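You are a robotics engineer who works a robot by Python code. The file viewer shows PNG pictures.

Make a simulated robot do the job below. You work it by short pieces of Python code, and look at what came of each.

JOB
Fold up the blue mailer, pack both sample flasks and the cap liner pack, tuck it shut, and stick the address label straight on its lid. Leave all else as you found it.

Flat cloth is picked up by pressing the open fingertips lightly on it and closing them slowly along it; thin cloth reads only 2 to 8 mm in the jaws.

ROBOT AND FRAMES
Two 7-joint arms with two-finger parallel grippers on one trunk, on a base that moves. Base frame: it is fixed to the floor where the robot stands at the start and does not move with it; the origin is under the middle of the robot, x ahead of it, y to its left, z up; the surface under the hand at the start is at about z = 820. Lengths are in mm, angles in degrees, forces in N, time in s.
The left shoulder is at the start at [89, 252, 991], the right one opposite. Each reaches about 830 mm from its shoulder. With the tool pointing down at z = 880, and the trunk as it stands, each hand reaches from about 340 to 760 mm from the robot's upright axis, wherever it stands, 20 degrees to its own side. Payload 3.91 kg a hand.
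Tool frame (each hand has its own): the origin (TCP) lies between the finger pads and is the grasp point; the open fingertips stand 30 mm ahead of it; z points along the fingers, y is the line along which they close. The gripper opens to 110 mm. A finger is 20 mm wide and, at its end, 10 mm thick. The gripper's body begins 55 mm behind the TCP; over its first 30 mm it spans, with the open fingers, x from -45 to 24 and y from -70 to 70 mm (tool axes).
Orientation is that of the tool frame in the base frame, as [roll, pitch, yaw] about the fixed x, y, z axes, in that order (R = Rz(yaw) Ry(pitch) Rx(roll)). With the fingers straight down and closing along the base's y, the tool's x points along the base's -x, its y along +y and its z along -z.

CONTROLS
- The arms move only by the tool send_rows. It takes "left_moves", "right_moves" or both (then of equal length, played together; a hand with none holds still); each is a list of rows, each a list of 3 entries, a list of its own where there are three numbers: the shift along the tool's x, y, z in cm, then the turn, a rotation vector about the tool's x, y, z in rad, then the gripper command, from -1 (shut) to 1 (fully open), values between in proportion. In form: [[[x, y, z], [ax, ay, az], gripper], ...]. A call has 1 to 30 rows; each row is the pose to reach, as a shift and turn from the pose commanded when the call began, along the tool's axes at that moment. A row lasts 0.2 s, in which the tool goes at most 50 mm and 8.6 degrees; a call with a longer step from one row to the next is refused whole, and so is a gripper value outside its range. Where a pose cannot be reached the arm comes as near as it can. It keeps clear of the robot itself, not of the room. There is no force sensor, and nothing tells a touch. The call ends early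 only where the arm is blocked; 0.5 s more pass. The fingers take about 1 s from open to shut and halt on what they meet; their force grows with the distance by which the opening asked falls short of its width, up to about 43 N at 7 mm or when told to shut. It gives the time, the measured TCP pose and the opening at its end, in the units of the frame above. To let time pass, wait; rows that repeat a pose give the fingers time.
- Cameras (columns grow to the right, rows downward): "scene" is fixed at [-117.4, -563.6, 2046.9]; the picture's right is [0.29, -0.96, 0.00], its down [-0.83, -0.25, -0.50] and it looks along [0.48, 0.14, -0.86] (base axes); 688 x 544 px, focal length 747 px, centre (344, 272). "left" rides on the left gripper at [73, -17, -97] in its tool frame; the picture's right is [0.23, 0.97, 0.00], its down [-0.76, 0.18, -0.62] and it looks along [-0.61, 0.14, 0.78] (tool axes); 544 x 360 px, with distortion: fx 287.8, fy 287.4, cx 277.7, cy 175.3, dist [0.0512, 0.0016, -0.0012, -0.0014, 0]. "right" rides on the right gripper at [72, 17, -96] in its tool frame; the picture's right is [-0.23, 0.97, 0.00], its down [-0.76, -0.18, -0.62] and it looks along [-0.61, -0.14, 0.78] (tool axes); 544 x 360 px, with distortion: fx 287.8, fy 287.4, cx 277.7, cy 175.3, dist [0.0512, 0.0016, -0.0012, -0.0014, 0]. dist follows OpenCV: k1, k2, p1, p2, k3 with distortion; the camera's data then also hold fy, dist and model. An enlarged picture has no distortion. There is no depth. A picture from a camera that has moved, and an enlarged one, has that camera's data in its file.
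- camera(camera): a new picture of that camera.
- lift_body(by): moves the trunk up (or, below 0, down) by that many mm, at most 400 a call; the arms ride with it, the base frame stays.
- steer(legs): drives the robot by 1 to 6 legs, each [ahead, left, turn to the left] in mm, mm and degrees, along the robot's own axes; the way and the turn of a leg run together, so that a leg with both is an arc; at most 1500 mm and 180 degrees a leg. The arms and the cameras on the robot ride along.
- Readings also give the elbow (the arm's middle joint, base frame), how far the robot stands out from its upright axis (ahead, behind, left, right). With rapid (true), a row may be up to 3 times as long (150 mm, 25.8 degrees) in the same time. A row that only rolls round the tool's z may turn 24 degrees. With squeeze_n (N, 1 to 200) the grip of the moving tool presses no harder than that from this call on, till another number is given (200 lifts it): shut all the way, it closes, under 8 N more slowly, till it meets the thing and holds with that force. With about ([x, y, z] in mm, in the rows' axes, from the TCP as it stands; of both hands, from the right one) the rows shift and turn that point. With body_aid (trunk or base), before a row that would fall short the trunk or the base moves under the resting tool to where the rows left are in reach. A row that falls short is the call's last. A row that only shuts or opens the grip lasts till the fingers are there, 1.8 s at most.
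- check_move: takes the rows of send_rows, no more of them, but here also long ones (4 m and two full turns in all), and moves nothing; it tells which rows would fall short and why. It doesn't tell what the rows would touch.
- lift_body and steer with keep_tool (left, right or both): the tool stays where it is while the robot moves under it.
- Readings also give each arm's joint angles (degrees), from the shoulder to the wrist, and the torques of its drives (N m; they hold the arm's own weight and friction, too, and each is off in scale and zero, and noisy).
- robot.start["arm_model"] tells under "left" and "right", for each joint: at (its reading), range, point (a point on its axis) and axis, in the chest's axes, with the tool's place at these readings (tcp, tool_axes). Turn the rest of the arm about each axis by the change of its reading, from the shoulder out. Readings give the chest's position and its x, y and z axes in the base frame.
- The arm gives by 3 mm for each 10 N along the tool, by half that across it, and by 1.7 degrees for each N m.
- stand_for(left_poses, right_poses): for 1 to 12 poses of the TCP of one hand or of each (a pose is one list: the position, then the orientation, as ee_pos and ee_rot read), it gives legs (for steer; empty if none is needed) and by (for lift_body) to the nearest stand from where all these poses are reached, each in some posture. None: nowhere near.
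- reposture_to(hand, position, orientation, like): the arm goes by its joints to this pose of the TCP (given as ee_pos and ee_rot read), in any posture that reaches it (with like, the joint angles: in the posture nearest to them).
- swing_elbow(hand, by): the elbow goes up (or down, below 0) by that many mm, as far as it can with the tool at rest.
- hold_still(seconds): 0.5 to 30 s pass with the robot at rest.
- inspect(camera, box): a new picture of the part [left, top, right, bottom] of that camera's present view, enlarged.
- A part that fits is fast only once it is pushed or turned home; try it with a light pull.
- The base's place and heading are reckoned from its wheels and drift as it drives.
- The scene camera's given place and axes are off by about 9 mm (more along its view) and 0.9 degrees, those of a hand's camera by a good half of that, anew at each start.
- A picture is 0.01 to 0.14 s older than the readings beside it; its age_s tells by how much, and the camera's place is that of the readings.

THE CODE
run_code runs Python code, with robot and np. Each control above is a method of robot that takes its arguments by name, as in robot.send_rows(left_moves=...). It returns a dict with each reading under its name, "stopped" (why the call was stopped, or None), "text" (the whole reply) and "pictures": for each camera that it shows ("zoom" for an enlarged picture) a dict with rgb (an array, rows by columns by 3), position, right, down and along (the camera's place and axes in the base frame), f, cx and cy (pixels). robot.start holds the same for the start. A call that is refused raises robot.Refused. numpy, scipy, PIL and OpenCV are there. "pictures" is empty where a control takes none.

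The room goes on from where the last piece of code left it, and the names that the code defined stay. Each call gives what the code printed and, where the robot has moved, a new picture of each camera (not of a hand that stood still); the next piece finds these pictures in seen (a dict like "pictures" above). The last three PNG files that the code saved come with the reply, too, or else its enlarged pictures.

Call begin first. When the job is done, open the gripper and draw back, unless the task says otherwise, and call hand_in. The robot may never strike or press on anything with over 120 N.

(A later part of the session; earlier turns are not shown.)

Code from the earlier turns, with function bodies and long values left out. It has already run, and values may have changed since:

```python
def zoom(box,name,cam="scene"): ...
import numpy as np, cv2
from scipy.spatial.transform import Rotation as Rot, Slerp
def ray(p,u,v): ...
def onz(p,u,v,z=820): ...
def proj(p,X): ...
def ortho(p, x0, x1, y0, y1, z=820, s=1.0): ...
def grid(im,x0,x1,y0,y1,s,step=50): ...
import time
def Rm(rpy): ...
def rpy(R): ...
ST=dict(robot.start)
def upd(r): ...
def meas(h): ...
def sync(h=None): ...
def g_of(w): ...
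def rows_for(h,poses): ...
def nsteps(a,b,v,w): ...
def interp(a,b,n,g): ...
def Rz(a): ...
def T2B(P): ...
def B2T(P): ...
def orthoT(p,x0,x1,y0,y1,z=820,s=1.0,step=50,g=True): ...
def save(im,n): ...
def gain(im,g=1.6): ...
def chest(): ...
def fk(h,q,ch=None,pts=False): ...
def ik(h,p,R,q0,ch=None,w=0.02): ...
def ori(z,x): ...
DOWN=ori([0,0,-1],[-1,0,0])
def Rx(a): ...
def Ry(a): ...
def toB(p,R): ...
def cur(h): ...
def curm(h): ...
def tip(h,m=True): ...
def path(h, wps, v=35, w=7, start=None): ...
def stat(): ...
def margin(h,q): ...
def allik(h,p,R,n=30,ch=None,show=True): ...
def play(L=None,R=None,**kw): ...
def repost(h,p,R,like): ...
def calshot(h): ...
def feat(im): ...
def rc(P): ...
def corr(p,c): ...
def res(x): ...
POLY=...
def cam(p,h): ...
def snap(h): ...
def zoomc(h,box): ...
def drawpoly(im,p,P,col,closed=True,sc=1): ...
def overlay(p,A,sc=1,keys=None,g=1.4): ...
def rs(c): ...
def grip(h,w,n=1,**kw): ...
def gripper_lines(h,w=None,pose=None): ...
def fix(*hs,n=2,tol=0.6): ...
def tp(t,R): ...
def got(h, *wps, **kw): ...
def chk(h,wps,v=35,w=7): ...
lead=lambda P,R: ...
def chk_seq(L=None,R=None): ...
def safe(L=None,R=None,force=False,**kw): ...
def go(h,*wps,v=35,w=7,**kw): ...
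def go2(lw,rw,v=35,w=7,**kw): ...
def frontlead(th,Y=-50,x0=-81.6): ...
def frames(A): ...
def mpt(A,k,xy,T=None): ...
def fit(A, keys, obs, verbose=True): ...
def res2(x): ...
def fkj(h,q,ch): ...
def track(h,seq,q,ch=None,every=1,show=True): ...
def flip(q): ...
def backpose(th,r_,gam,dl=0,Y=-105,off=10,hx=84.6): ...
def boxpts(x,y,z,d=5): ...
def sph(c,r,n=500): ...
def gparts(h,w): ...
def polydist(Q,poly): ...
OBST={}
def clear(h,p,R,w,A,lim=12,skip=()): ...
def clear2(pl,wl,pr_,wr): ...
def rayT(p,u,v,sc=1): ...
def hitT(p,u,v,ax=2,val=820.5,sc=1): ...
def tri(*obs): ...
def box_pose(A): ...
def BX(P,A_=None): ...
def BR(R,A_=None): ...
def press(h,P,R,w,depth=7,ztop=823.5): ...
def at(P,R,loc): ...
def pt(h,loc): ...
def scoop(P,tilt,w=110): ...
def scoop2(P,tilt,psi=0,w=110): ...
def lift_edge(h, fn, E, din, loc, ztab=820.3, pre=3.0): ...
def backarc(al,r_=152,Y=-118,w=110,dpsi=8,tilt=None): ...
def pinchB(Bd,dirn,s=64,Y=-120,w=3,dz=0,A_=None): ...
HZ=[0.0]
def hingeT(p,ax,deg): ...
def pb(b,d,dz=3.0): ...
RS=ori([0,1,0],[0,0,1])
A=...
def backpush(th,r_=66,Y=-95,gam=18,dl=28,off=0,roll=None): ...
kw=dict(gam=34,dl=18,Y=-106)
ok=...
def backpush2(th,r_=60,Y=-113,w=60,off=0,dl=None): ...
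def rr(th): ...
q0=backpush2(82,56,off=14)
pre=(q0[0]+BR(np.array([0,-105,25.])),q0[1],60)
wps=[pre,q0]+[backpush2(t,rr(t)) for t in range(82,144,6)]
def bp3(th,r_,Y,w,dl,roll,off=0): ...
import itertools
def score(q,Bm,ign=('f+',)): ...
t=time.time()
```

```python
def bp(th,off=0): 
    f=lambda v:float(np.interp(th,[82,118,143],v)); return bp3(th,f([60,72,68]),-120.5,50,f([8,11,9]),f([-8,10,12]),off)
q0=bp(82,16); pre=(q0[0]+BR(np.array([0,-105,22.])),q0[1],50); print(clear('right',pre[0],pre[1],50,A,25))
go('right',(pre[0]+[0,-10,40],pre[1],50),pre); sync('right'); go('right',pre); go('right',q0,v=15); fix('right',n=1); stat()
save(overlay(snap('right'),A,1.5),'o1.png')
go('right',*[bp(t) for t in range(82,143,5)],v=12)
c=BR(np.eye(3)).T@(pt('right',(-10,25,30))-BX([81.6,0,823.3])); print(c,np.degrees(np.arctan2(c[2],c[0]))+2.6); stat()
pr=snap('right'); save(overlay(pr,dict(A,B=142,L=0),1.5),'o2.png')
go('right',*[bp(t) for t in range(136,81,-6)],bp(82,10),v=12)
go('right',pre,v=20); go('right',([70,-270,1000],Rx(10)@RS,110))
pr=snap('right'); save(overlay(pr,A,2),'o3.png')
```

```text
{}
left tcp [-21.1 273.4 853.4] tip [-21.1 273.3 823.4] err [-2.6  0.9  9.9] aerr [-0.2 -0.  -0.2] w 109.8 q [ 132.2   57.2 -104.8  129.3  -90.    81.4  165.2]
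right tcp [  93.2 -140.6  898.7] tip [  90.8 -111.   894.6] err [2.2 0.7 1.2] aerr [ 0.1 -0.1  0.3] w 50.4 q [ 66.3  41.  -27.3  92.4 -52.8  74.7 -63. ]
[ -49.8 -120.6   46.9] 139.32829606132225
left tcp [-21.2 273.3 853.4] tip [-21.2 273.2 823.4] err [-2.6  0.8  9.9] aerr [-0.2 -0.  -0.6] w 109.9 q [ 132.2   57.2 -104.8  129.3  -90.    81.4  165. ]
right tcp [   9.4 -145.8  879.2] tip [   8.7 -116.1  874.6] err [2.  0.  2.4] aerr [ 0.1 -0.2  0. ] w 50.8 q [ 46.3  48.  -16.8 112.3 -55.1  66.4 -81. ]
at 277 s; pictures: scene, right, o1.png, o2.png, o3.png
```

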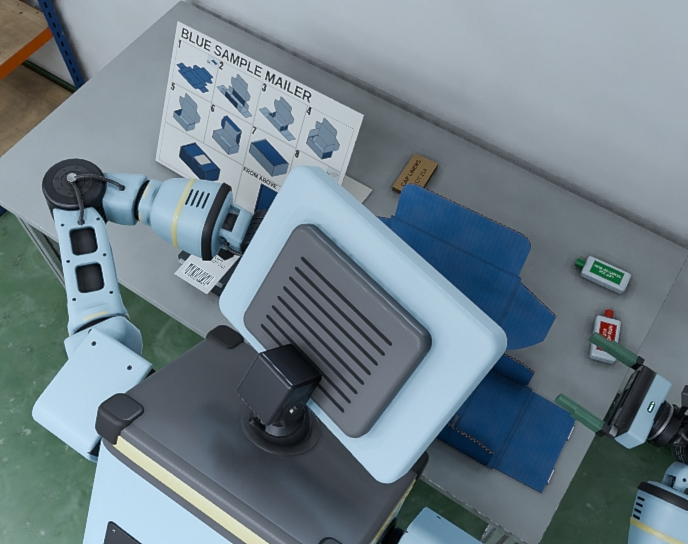

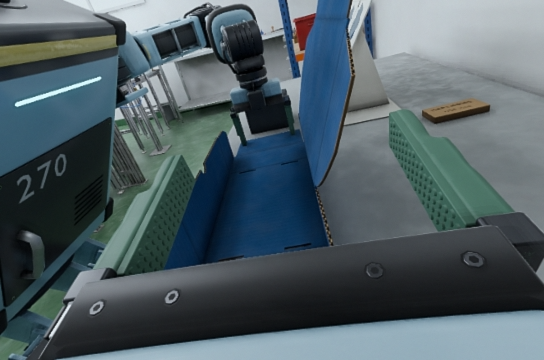

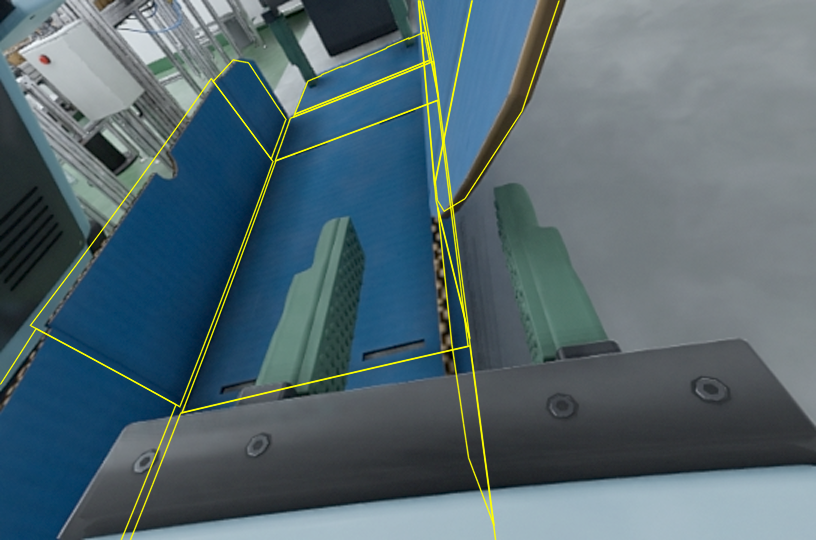

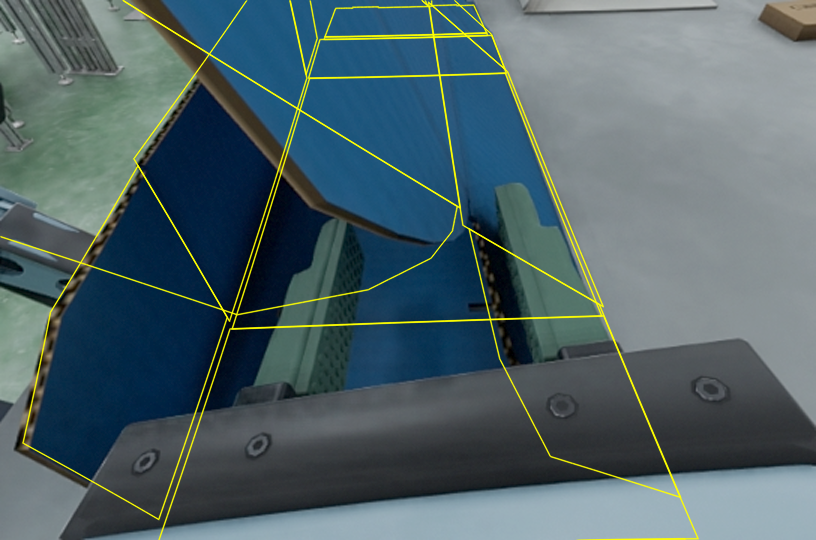

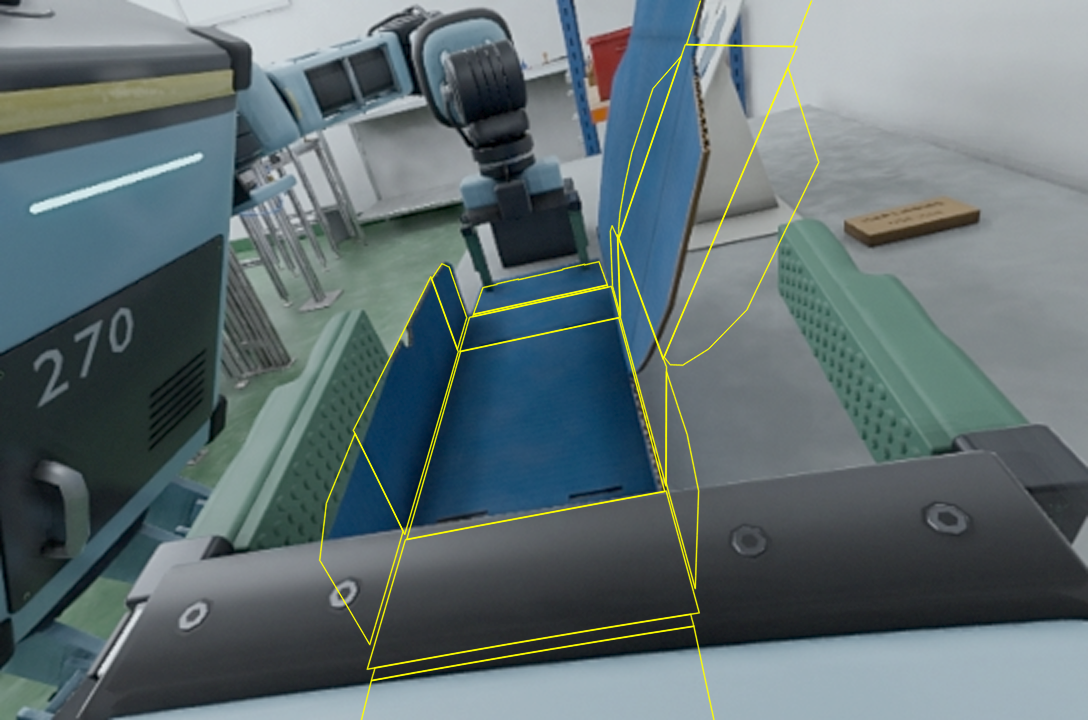

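```python
def unpress(h,dz=22):
    p,R=curm(h); sync_=cur(h); go(h,(np.r_[sync_[0][:2],p[2]+dz],sync_[1]),v=8); sync(h)
unpress('left')
r=robot.lift_body(by=110,keep_tool='both'); upd(r); sync(); print(r['stopped'],ST['trunk travel left (down, up)'])
for h in('left','right'): print(np.round(B2T(fk(h,ST[h+'_joint angles'],pts=True)[2][[1,3]])))
press('left',BX([0,266,0]),BR(Rz(270)@DOWN),110,10)
go('right',([50,-260,1010],Rx(-5)@RS)); stat()
pr=snap('right'); A.update(B=91,L=-15); save(overlay(pr,A,2),'o1.png'); pl=snap('left'); save(overlay(pl,A,1.5),'o2.png')
```

```text
None [-433.0, 81.0]
[[-371.  285. 1172.]
 [-150.  535. 1170.]]
[[-369. -219. 1172.]
 [-237. -440.  960.]]
left tcp [-19.4 269.4 852.3] tip [-19.4 269.3 822.3] err [-0.9  1.4  8.8] aerr [-0.1 -0.  -0.4] w 109.6 q [ 112.1   50.7 -113.5  118.7 -102.7   69.2  163.2]
right tcp [  46.8 -258.  1009.3] tip [  47.1 -228.2 1006.6] err [-3.2  2.  -0.7] aerr [-0.1 -0.2 -0.5] w 110.2 q [ 46.1  51.2 -15.   89.2 -43.1  81.6 -78.4]
at 284 s; pictures: scene, right, left, o1.png, o2.png
```

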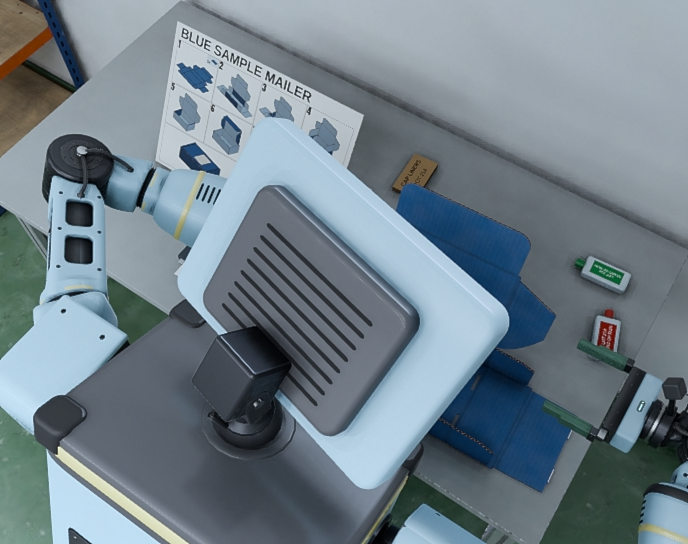

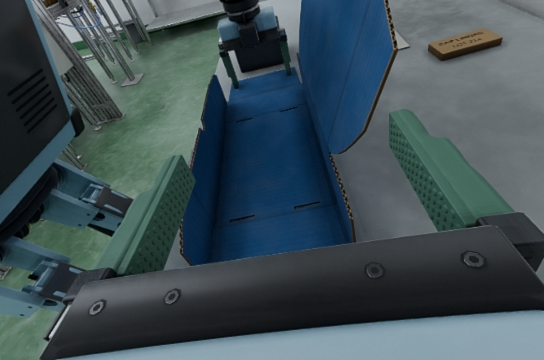

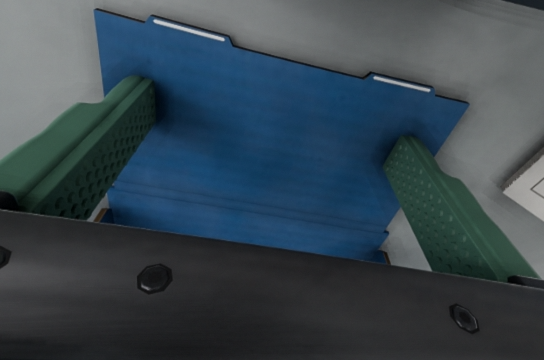

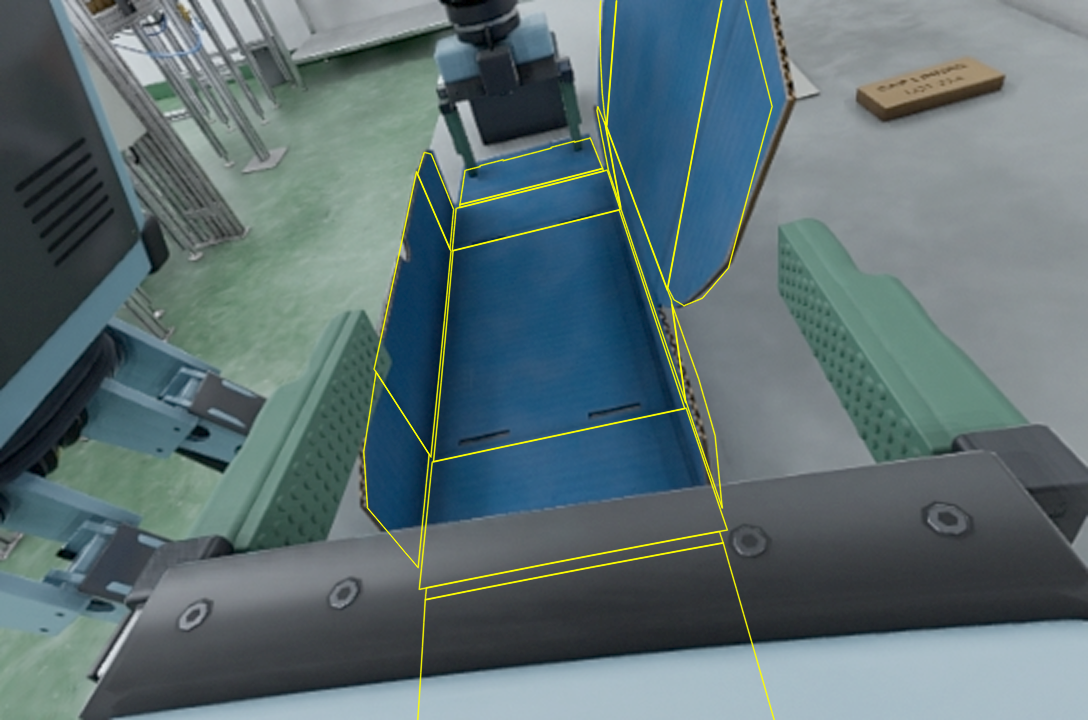

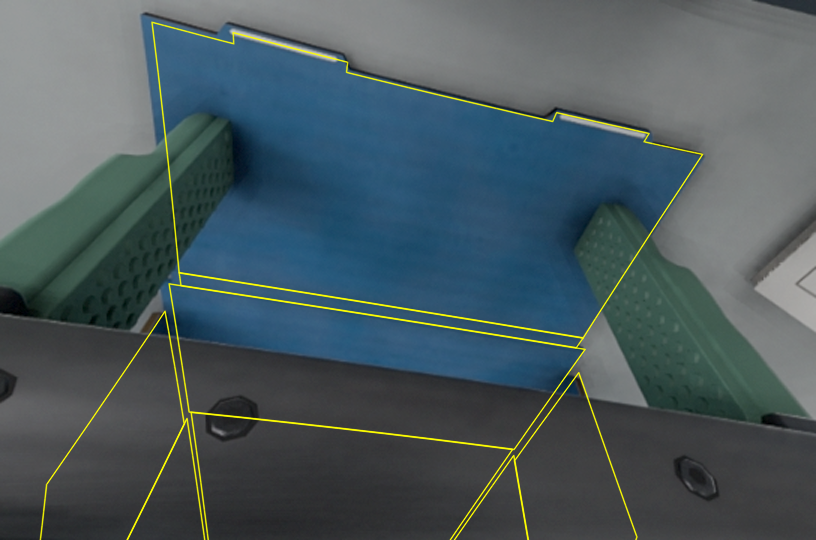

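```python
HZ[0]=0.5
A=fit(A,['x','y','yaw','F','B','L'],[(pr,2,[(614,410,'bot',(43,-119,1.5)),(484,437,'bot',(-43,-119,1.5)),(660,304,'EBr',(162,-122.5)),(793,97,'Dr',(286,-187)),(364,506,'EFr',(-146,-199)),(404,254,'F',(-156,0))]),(pl,1.5,[(142,14,'Il',(-75.5,296.5,1.5)),(703,156,'Il',(75.5,296.5,1.5))])])
from scipy.optimize import minimize
def touch(h,R,w,A_,k,xy,side=-1,parts=('f+','f-'),off=0,loc=(0,0,30)):
    # TCP such that the fingers touch panel k from its outer (side=-1) or inner face, tool point loc over xy
    T=frames(A_)[k]; n=T[:3,2]*side; c=T[:3,:3]@np.array([xy[0],xy[1],0.])+T[:3,3]
    p=c-R@np.array(loc,float); P=np.vstack([gparts(h,w)[q] for q in parts])@R.T+p
    Q=(P-T[:3,3])@T[:3,:3]; Q0=Q.copy(); Q0[:,2]=0; ins=polydist(Q0,POLY[k])<=-1.49
    d=(Q[ins,2]*side).min() if ins.any() else 0
    return p+n*(1.5-d+off)
def plan(h,keys,R0,w=0,lim=16,reg=6.0,nom=None,verbose=True,parts=('f+','f-'),loc=(0,0,30)):
    # keys: list of (A_state,panel,xy,off)
    out=[]; Rp=R0
    for i,(S,k,xy,off) in enumerate(keys):
        Rn=nom[i] if nom is not None else R0
        def ev(v):
            R=cv2.Rodrigues(np.array(v,float))[0]@Rn; p=touch(h,R,w,S,k,xy,off=off,parts=parts,loc=loc); T=frames(S); cost=0; cl={}
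            for n,P in gparts(h,w).items():
                W=P[::3]@R.T+p; ds={'table':W[:,2].min()-820.5}
                for kk,poly in POLY.items():
                    if kk==k and n in parts: continue
                    Q=(W-T[kk][:3,3])@T[kk][:3,:3]; Q=Q[np.abs(Q[:,2])<lim+2]
                    if len(Q): dd=polydist(Q,poly); ds[kk]=dd.min()-0.3*(dd<1).sum()**.5
                for kk,(c,Ro,hs) in OBST.items():
                    Q=np.abs((W-c)@Ro)-hs; ds[kk]=(np.linalg.norm(np.maximum(Q,0),axis=1)+np.minimum(Q.max(1),0)).min()-8
                cost+=sum(max(0,lim-d)**2 for d in ds.values())
            return cost+reg*20*(np.dot(v,v)+Rot.from_matrix(R@Rp.T).magnitude()**2*(i>0)),p,R
        v0=Rot.from_matrix(Rp@Rn.T).as_rotvec()*(i>0)
        s=minimize(lambda v:ev(v)[0],v0,method='Nelder-Mead',options=dict(maxfev=90,initial_simplex=np.vstack([v0,v0+0.25*np.eye(3)])))
        _,p,R=ev(s.x); Rp=R; out.append((p,R,w))
        if verbose: print(i,'z',np.round(R[:,2],2).tolist(),'x',np.round(R[:,0],2).tolist(),'tip',p+30*R[:,2],{a:b for a,b in clear(h,p,R,w,S,12).items() if not(a.split(':')[1]==k and a[0]=='f')})
    return out
t=time.time()
angs=[0,0,30,60,90,115,142]
keysF=[(dict(A,EFr=a),'EFr',(-81.6-42,-122.5-60),14 if i==0 else 0) for i,a in enumerate(angs)]
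PF=plan('right',keysF,Rx(25)@Rz(-90)@DOWN)
keysB=[(dict(A,EBr=a,EFr=92),'EBr',(81.6+42,-122.5-62),12 if i==0 else 0) for i,a in enumerate(angs)]
PB=plan('right',keysB,Rx(45)@Rz(-90)@DOWN); print(time.time()-t)
```

```text
{'x': -6.0, 'y': 3.8, 'yaw': 3.0, 'F': 90.1, 'B': 89.6, 'L': -18.1} res [ 1.6  1.   1.5  1.3  7.   1.3 -0.3 12.2  0.6 -0.2  0.2  4.1 -0.4 -1.6  0.9 -4.4]
0 z [0.0, 0.42, -0.91] x [-0.0, 0.91, 0.42] tip [-107.8 -184.3  864.5] {}
1 z [0.0, 0.42, -0.91] x [-0.0, 0.91, 0.42] tip [ -93.8 -183.5  864.5] {}
2 z [0.0, 0.42, -0.91] x [-0.0, 0.91, 0.42] tip [ -61.3 -181.5  864.5] {}
3 z [0.0, 0.42, -0.91] x [-0.0, 0.91, 0.42] tip [ -34.3 -163.1  864.4] {}
4 z [0.0, 0.42, -0.91] x [-0.0, 0.91, 0.42] tip [ -20.6 -131.2  864.4] {}
5 z [0.0, 0.42, -0.91] x [-0.0, 0.91, 0.42] tip [ -21.2 -107.6  864.4] {}
6 z [0.0, 0.42, -0.91] x [-0.0, 0.91, 0.42] tip [-34.  -82.5 864.4] {}
0 z [-0.0, 0.76, -0.65] x [0.01, 0.65, 0.76] tip [ 114.  -174.7  864.3] {}
1 z [-0.0, 0.75, -0.66] x [0.01, 0.66, 0.75] tip [ 102.  -175.3  864.4] {}
2 z [-0.0, 0.73, -0.68] x [0.01, 0.68, 0.73] tip [  66.4 -175.9  864.6] {}
3 z [-0.0, 0.72, -0.7] x [0.0, 0.7, 0.72] tip [  37.3 -159.2  864.8] {}
4 z [0.03, 0.74, -0.67] x [0.04, 0.67, 0.74] tip [  20.7 -127.2  864.9] {}
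5 z [-0.12, 0.85, -0.51] x [0.15, 0.53, 0.84] tip [  20.4 -101.5  864.9] {}
6 z [0.01, 0.92, -0.4] x [0.22, 0.39, 0.89] tip [ 31.7 -75.9 864.8] {}
13.997079610824585
at 284 s; pictures: none, as the robot has not moved
```

```python
RE=Rx(25)@Rz(-90)@DOWN
def earF(a,off=0): S=dict(A,EFr=a); return (touch('right',RE,0,S,'EFr',(-81.6-42,-122.5-60),off=off),RE,0)
q0=earF(0,14)
go('right',([20,-260,1000],Rx(50)@Rz(-90)@DOWN,0),(q0[0]+[0,-40,75],RE,0)); sync('right'); stat()
go('right',(q0[0]+[0,0,60],RE),q0,v=20); sync('right')
go('right',*[earF(a) for a in list(range(0,141,10))+[146]],v=12); stat()
save(overlay(snap('right'),dict(A,EFr=146),1.5),'o1.png')
go('right',*[earF(a) for a in range(130,79,-10)],earF(80,15),v=14)
p,R=cur('right'); go('right',(p+[0,-50,70],R),([30,-260,1010],Rx(-5)@RS,0)); 
pr=snap('right'); save(overlay(pr,dict(A,EFr=92),2),'o2.png')
```

```text
left tcp [-19.4 269.4 852.3] tip [-19.4 269.3 822.3] err [-0.9  1.4  8.8] aerr [-0.1 -0.  -0.4] w 109.7 q [ 112.1   50.7 -113.5  118.8 -102.7   69.2  163.2]
right tcp [-110.1 -233.5  967.3] tip [-109.9 -220.8  940.1] err [0. 0. 0.] aerr [0. 0. 0.] w 19.2 q [ 46.1  79.7 -26.7 139.3 -83.8  74.8 -37.4]
left tcp [-17.2 269.2 852.5] tip [-17.1 269.3 822.5] err [1.3 1.2 9. ] aerr [ 0.1 -0.1 -0.4] w 109.7 q [ 112.2   50.7 -113.6  118.5 -102.7   69.3  162.9]
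right tcp [-34.6 -96.9 895.7] tip [-34.5 -84.6 868.4] err [ 2.5 -5.   4.1] aerr [-0.7 -0.2 -0.1] w 0.2 q [  59.7   41.5  -46.6  124.1 -110.1   89.2  -26.2]
at 298 s; pictures: scene, right, o1.png, o2.png
```

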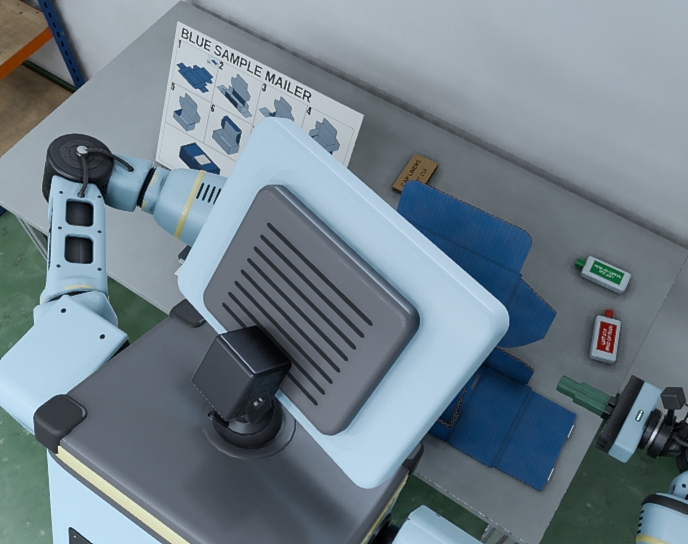

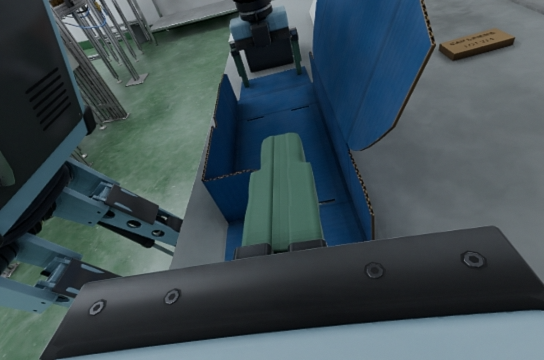

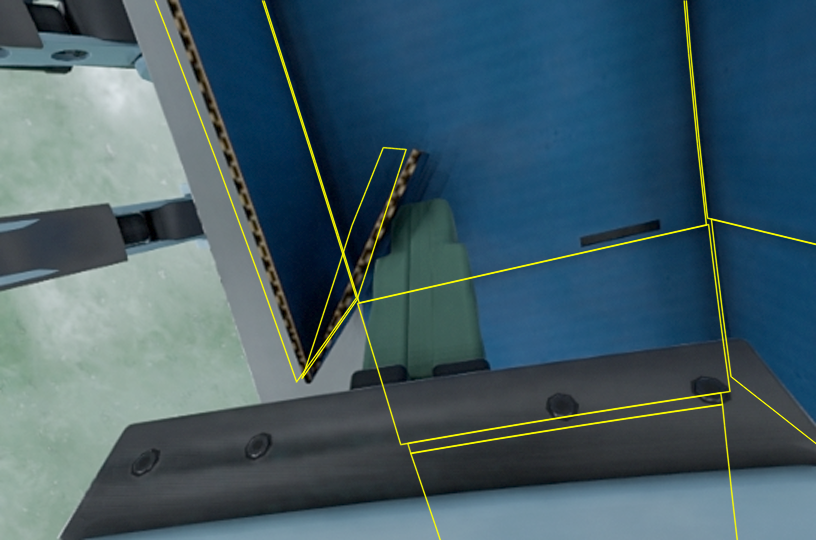

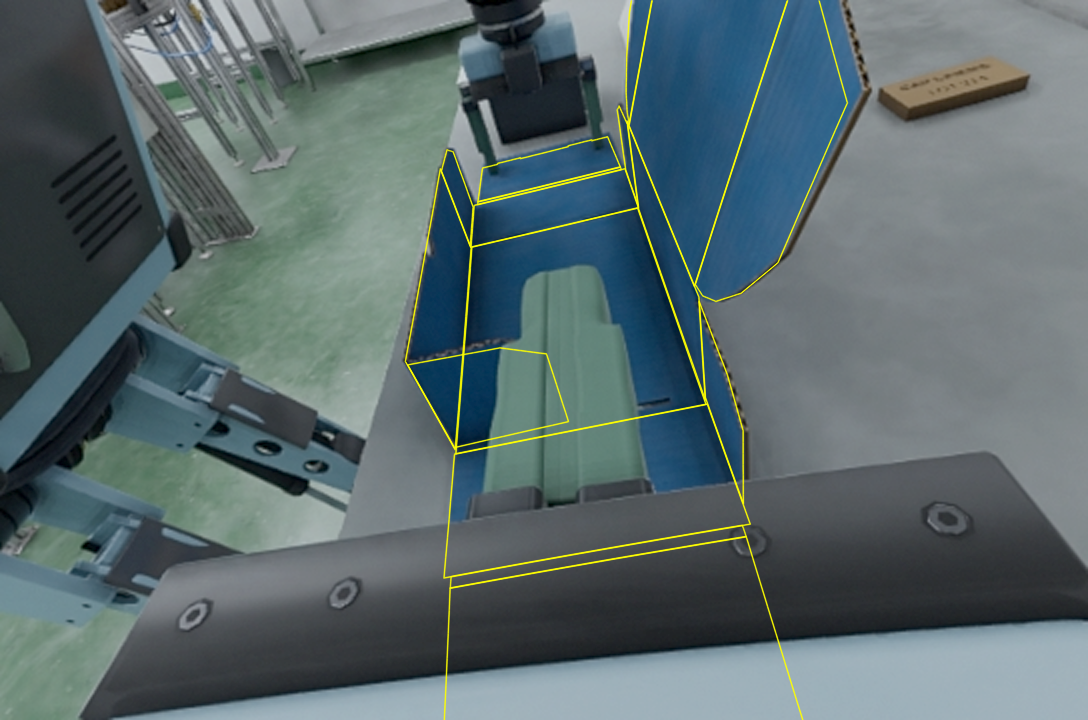

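```python
A['EFr']=94; A['x']=-5
def earpath(h,P,angs,k,xy,alist,S0=None):
    sl=Slerp(angs,Rot.from_matrix([q[1] for q in P])); out=[]
    for a,off in alist:
        R=sl(np.clip(a,angs[0],angs[-1])).as_matrix(); S=dict(S0 or A); S[k]=a; out.append((touch(h,R,0,S,k,xy,off=off),R,0))
    return out
xy=(81.6+42,-122.5-62)
eb=lambda L:earpath('right',PB[1:],angs[1:],'EBr',xy,L)
q0=eb([(0,12)])[0]; pre=(q0[0]+[0,-70,45],q0[1],0); print(clear('right',pre[0],pre[1],0,A,30))
for q,a in zip(eb([(a,0) for a in range(0,146,15)]),range(0,146,15)): print(a,{k:v for k,v in clear('right',q[0],q[1],0,dict(A,EBr=a),12).items() if not k.endswith('EBr') or k[0]!='f'},end=' ')
go('right',(pre[0]+[-20,-20,40],pre[1]),pre); sync('right'); go('right',q0,v=20); fix('right',n=1)
go('right',*eb([(a,0) for a in list(range(0,141,10))+[144]]),v=12); stat()
save(overlay(snap('right'),dict(A,EBr=144),1.5),'o1.png')
go('right',*eb([(a,0) for a in range(130,79,-10)]+[(80,15)]),v=14)
p,R=cur('right'); go('right',(p+[0,-60,60],R),([10,-240,1010],Rx(-15)@RS,110)); 
pr=snap('right'); save(overlay(pr,dict(A,EBr=92),2),'o2.png')
```

```text
{}
0 {} 15 {} 30 {} 45 {} 60 {} 75 {} 90 {} 105 {} 120 {} 135 {} left tcp [-17.3 268.9 852.5] tip [-17.3 268.9 822.5] err [1.2 0.9 9. ] aerr [ 0.1  0.  -0.7] w 109.9 q [ 112.1   50.6 -113.5  118.5 -102.6   69.3  162.6]
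right tcp [  32.7 -105.4  877.4] tip [ 33.1 -77.9 865.3] err [-0.9 -3.6  0.5] aerr [ 0.  -0.1  0. ] w 0.2 q [ 45.8  40.3 -32.8  99.2 -74.8  64.  -56.8]
at 311 s; pictures: scene, right, o1.png, o2.png
```

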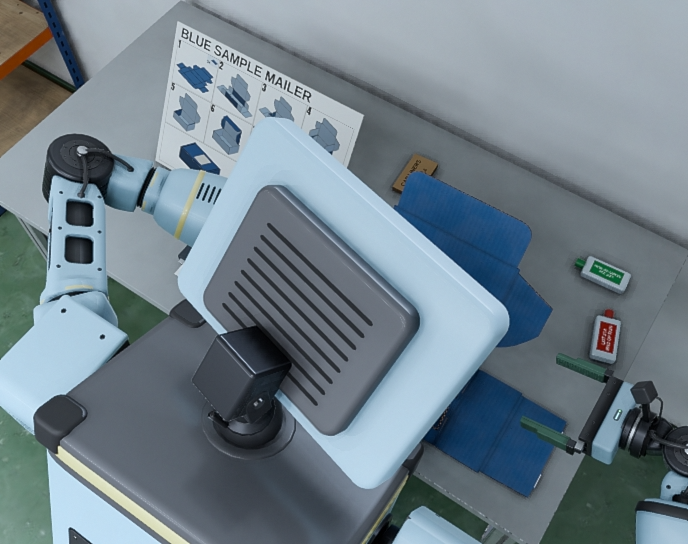

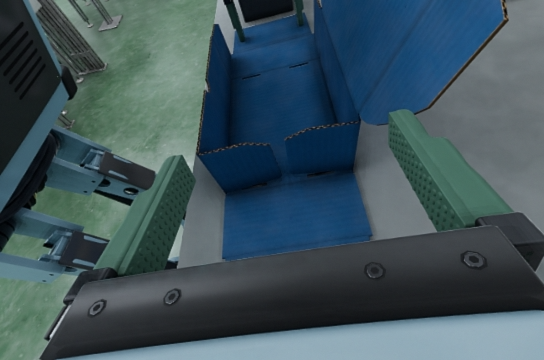

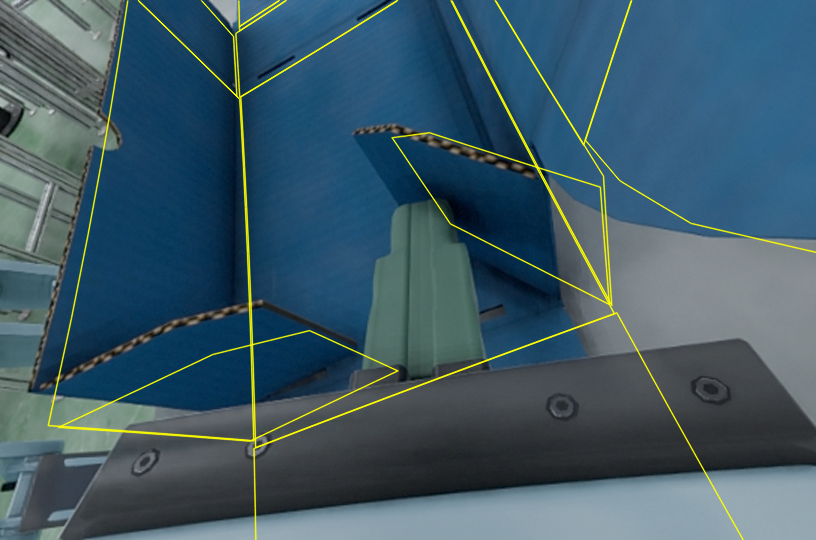

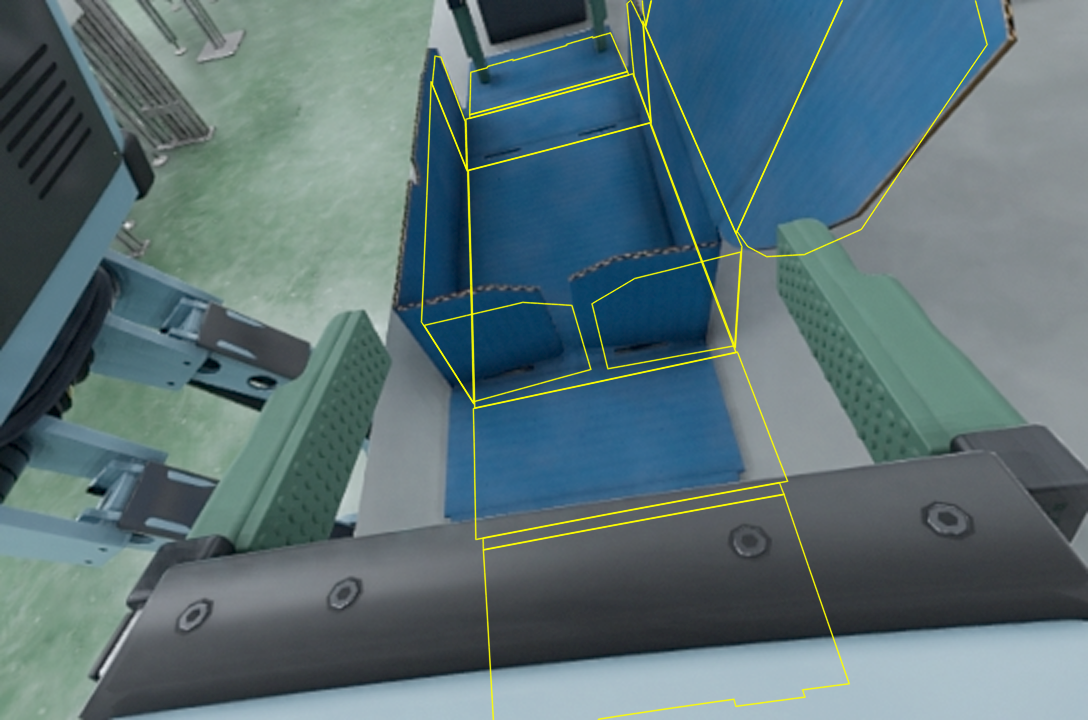

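```python
pl=snap('left'); save(overlay(pl,A,1.5,keys=[]),'o1.png')
A=fit(dict(A,EBr=95),['x','y','yaw','F','B','L','EFr','EBr'],[(pr,2,[(597,130,'bot',(43,119,1.5)),(503,153,'bot',(-43,119,1.5)),(445,519,'Sr',(-82.5,-209,1.5)),(745,469,'Sr',(82.5,-209,1.5)),(398,307,'F',(-164.4,-122.5)),(542,289,'EFr',(-146,-199)),(570,279,'EBr',(146,-199)),(718,243,'EBr',(162,-122.5)),(1014,38,'Dr',(286,-187)),(431,48,'EFl',(-146,199))])])
p,R=cur('left'); go('left',(p+[3,-20,0],R),v=6); stat()
pr=snap('right'); save(overlay(pr,dict(A,x=A['x']+3,y=A['y']-20),2),'o2.png')
```

```text
{'x': -17.1, 'y': 16.4, 'yaw': 1.7, 'F': 90.0, 'B': 83.5, 'L': -22.9, 'EFr': 96.3, 'EBr': 92.2} res [-2.8  1.6 -3.6  2.2  1.1 -2.4  2.6 -3.9 -1.5 -0.9  0.6 -0.1  3.1 -0.4  4.2 -3.1 -2.   7.6  2.3  2.5]
left tcp [-14.8 252.1 852.4] tip [-14.8 252.2 822.4] err [0.7 4.1 8.9] aerr [ 0.3  0.  -0.2] w 110.0 q [ 111.5   47.6 -112.6  117.8 -102.5   70.   165.4]
right tcp [  12.  -241.2 1009. ] tip [  12.1 -212.3 1001.2] err [ 2.  -1.2 -1. ] aerr [-0.1 -0.3 -0.2] w 109.4 q [ 40.8  58.1 -14.  102.3 -47.9  75.6 -73.4]
at 313 s; pictures: scene, left, o1.png, o2.png
```

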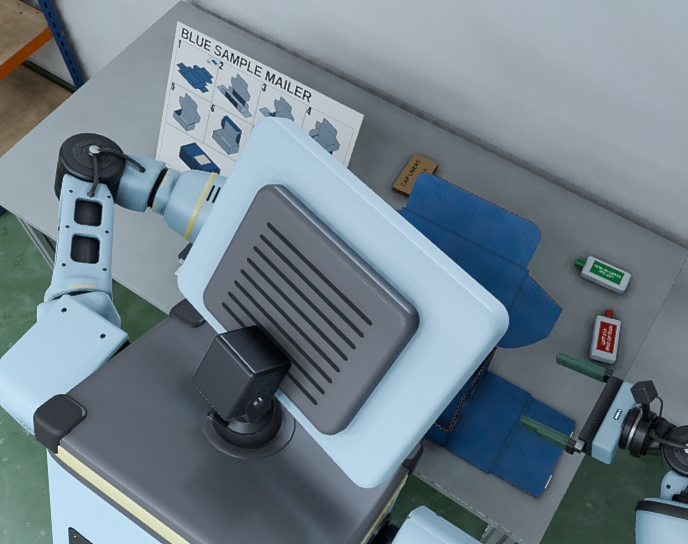

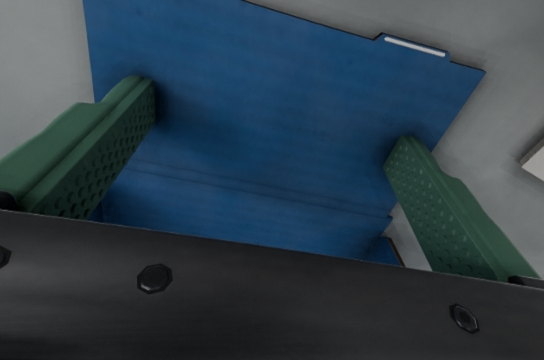

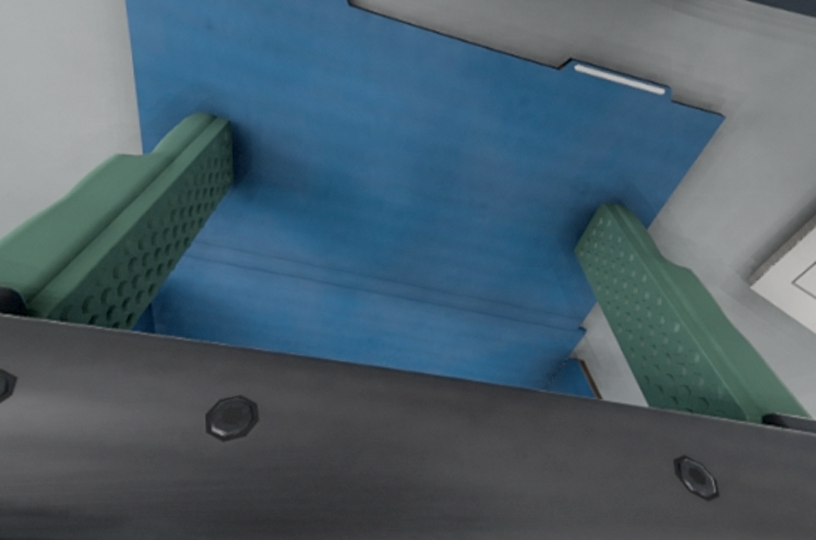

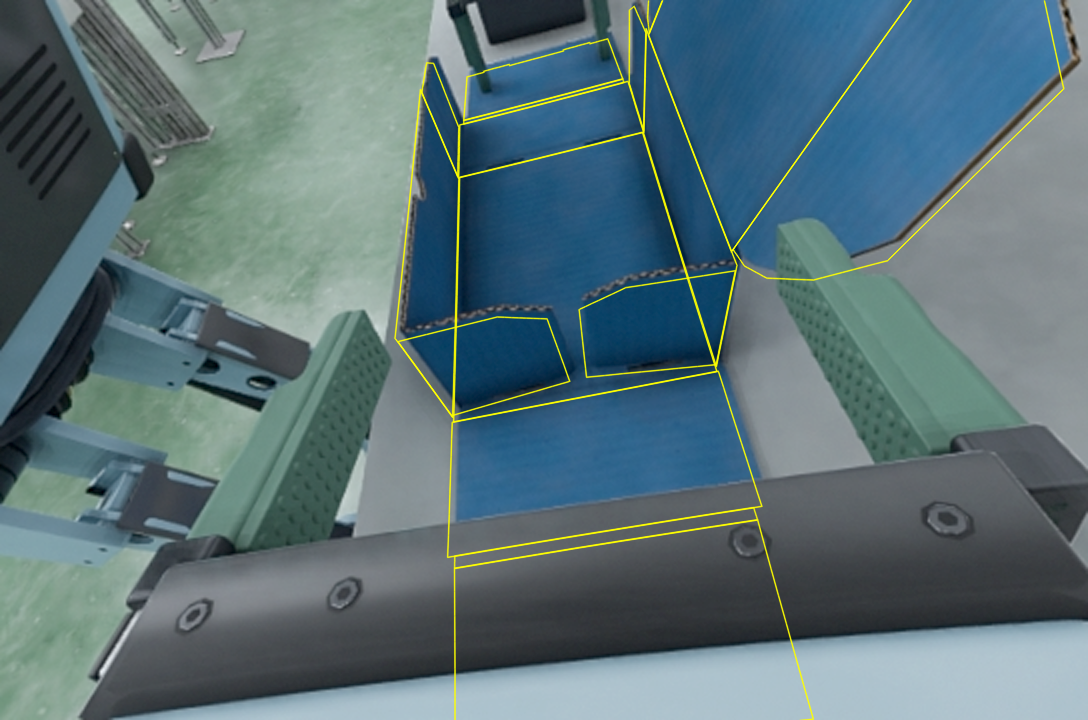

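```python
p,R=cur('left'); go('left',(p+[8,-66,0],R),v=8)
unpress('left',40); p,R=cur('left'); go('left',(p+[0,30,60],R))
go('right',([0,-300,1010],Rx(-15)@RS))
r=robot.steer(legs=[[-75,-60,0]],keep_tool='both'); upd(r); sync(); print(r['stopped'])
r=robot.lift_body(by=-50,keep_tool='both'); upd(r); sync(); print(r['stopped'],ST['trunk travel left (down, up)'])
for h in('left','right'): print(np.round(B2T(fk(h,ST[h+'_joint angles'],pts=True)[2][[1,3]])))
A.update(x=A['x']+11,y=A['y']-80)
pr=snap('right'); save(overlay(pr,A,2),'o1.png'); pl=snap('left'); save(overlay(pl,A,2),'o2.png')
```

```text
None
None [-385.0, 129.0]
[[-435.  227. 1123.]
 [-195.  458. 1151.]]
[[-434. -277. 1123.]
 [-291. -535.  965.]]
at 323 s; pictures: scene, right, left, o1.png, o2.png
```

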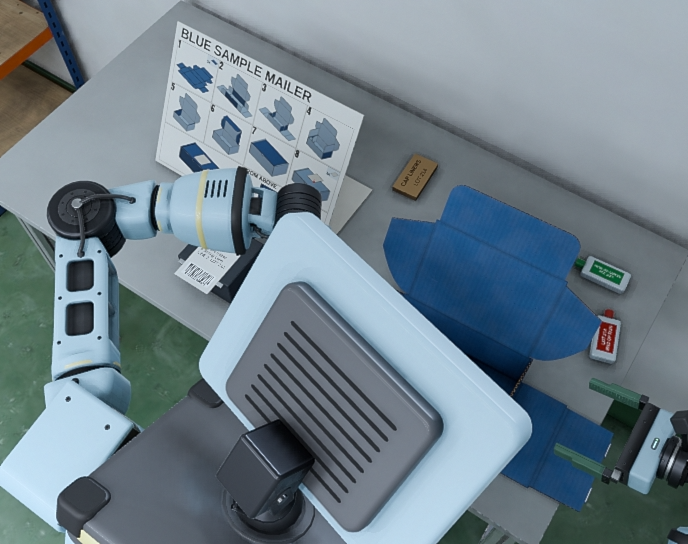

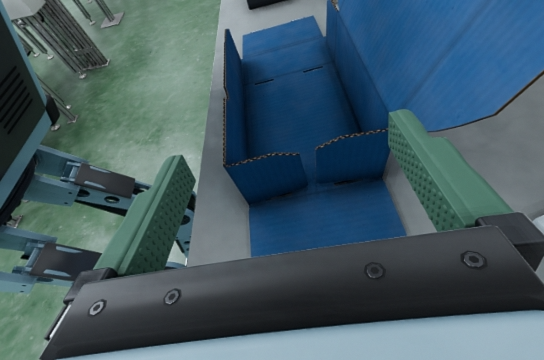

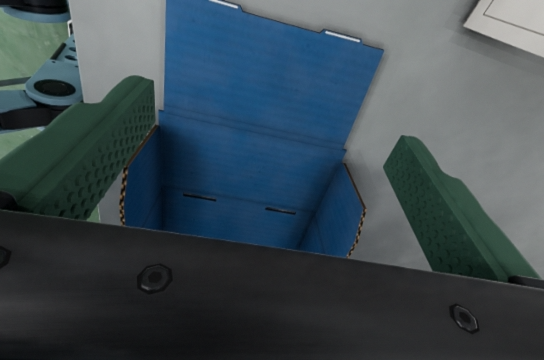

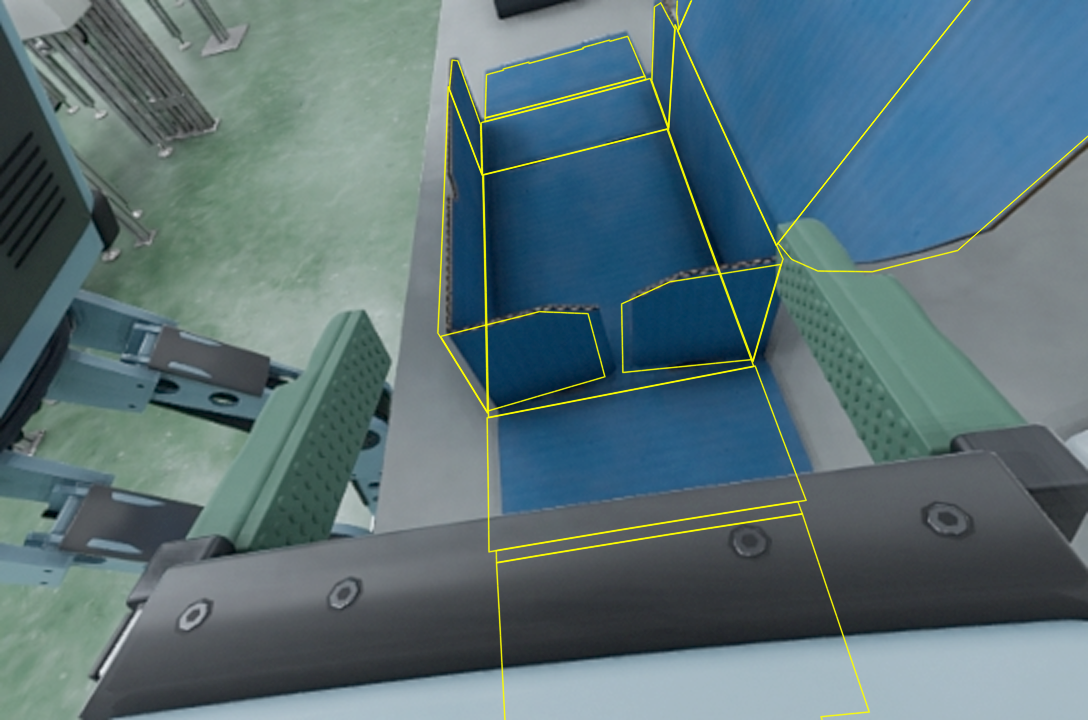

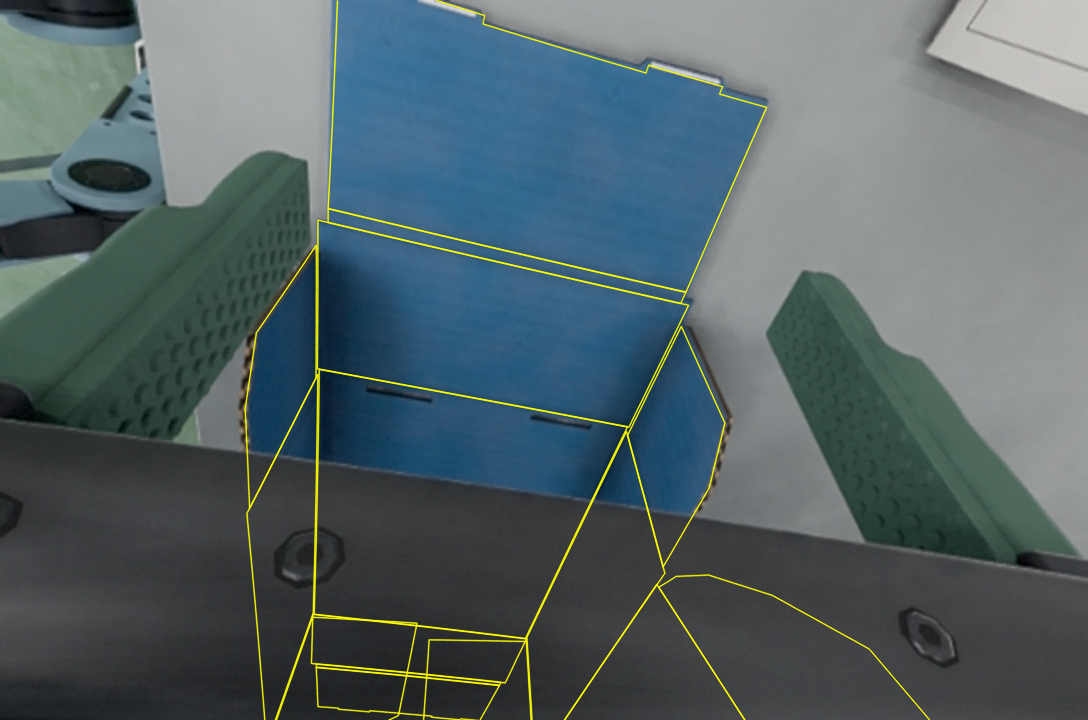

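```python
A=fit(A,['x','y','yaw','F','B','EFr','EBr'],[(pr,2,[(447,332,'F',(-164.4,-122.5)),(598,308,'EFr',(-146,-199)),(630,296,'EBr',(146,-199)),(776,261,'EBr',(162,-122.5)),(500,406,'bot',(-81.6,-125.6,1.5))]),
 (pl,2,[(399,395,'bot',(-43,119,1.5)),(561,422,'bot',(43,119,1.5)),(767,100,'Il',(75.5,296.5,1.5)),(729,417,'EBl',(146,199)),(252,334,'EFl',(-146,199))])])
RHR=BR(DOWN); P=BX([-10,-35,0])
print(clear('right',tp([P[0],P[1],823],RHR),RHR,110,A,25))
go('right',([-20,-250,1020],Rx(40)@Rz(-45)@DOWN),([P[0],P[1]-30,985],RHR)); got('right',([P[0],P[1],935],RHR)); sync('right')
press('right',P,RHR,110,11)
go('left',([-30,200,980],Rz(180)@DOWN,0),w=8); go('left',([-50,190,980],Rx(-25)@Rz(90)@DOWN,0),w=8); stat()
MIR=np.diag([1,-1,1.])
REL=MIR@RE@MIR
def earFl(a,off=0,hh=36): S=dict(A,EFl=a); return (touch('left',REL,0,S,'EFl',(-81.6-hh,122.5+60),off=off),REL,0)
for a in(0,50,100,144): q=earFl(a); print(a,clear('left',q[0],q[1],0,dict(A,EFl=a),15),clear2(q,0,(tp([P[0],P[1],823],RHR),RHR),110))
```

```text
{'x': -1.6, 'y': -61.7, 'yaw': 2.7, 'F': 88.6, 'B': 86.4, 'EFr': 95.3, 'EBr': 96.2} res [-1.  -1.5 -1.8  0.6 -3.9  0.3  7.9 -3.4 -2.2  7.5  1.7 -1.   0.5 -0.4  2.6 -0.9 -6.2 -0.6  2.  -2.4]
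{'f+:table': 2, 'f+:bot': 0, 'f-:table': 2, 'f-:bot': 0, 'f-:EFr': 9, 'f-:EBr': 11, 'f-:Sr': 24, 'body:EFr': 14, 'body:EBr': 16}
left tcp [-52.4 191.2 981.2] tip [-52.4 178.6 954. ] err [-2.4  1.2  1.2] aerr [ 0.2 -0.1 -0.1] w 0.0 q [111.7  60.8 -78.7 116.4 -75.5  76.5 -35.8]
right tcp [-11.4 -99.1 853.6] tip [-11.3 -99.1 823.6] err [-1.4 -2.  11.1] aerr [ 0.1 -0.3  0. ] w 109.5 q [ 103.1   23.9  -86.4   97.3 -103.4   89.3 -109.7]
0 {'f+:EFl': 14, 'f-:EFl': 0} 117
50 {'f+:EFl': 7, 'f-:EFl': 0} 103
100 {'f+:EFl': 0, 'f-:EFl': 1} 61
144 {'f+:EFl': 0, 'f-:EFl': 8} 27
at 337 s; pictures: scene, right, left
```

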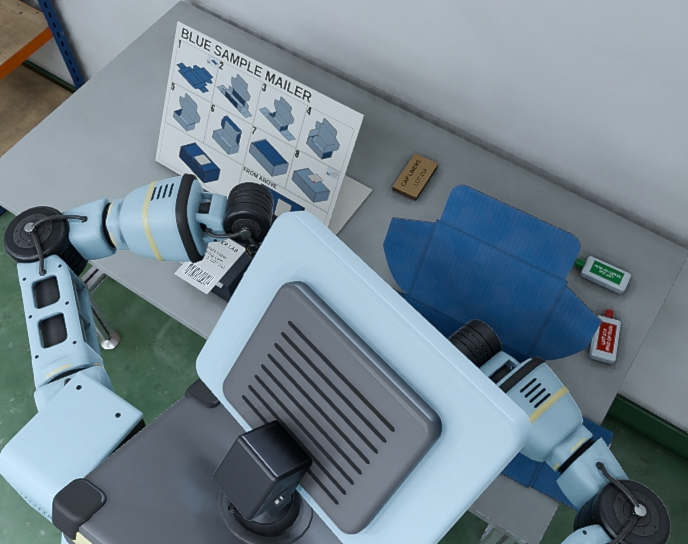

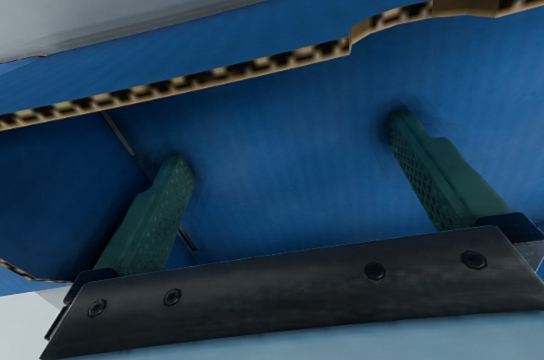

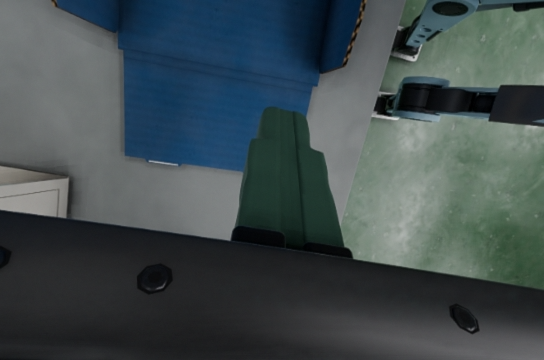

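```python
def err(h): 
    p,R=curm(h); return p-cur(h)[0]
q0=earFl(0,14)
go('left',(q0[0]+[0,0,70],REL)); sync('left'); go('left',q0,v=20); fix('left',n=1)
for a in(0,20,40,60,75,90,105,120,133,142):
    go('left',earFl(a),v=8); print(a,err('left'),np.array(ST['left_joint torques']),tip('right'))
save(overlay(snap('left'),dict(A,EFl=142),1.5),'o1.png')
go('left',*[earFl(a) for a in range(130,79,-10)],earFl(80,15),v=14)
p,R=cur('left'); go('left',(p+[0,50,70],R))
save(overlay(snap('left'),dict(A,EFl=92),1.5),'o2.png')
```

```text
0 [ 1.3 -0.9  2. ] [12.6  0.4  9.   2.1  0.  -0.3  0.1] [-11.3 -99.1 823.6]
20 [0.4 0.1 1.4] [13.   0.3  9.8  1.5 -0.3 -0.3  0.1] [-11.3 -99.1 823.6]
40 [-0.4 -0.4  1.5] [13.3  0.3  9.8  1.1 -0.5 -0.4  0.1] [-11.2 -99.1 823.6]
60 [-0.  -0.5  0.9] [15.   0.5 10.5  1.7 -0.2 -0.5  0.1] [-11.3 -99.  823.6]
75 [-0.1 -0.3  1.9] [14.2 -0.7  9.6  2.4  0.2 -0.5  0.1] [-11.3 -99.  823.6]
90 [-0.5 -1.2  1.4] [15.  -0.6 10.   2.1  0.1 -0.5  0.1] [-11.3 -99.  823.6]
105 [-1.1 -3.3  1. ] [16.1 -0.5 10.4  1.7 -0.  -0.6  0.1] [-11.3 -99.  823.6]
120 [-0.4 -0.1  1.7] [16.  -0.7 10.3  2.4  0.4 -0.6  0.1] [-11.3 -99.  823.6]
133 [ 0.5  0.  -0.1] [16.1 -1.1 10.3  2.2  0.1 -0.6  0.1] [-11.3 -99.  823.6]
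142 [1.4 0.8 1.5] [15.5 -2.4  9.7  3.5  0.6 -0.8  0.1] [-11.3 -99.  823.6]
at 353 s; pictures: scene, left, o1.png, o2.png
```

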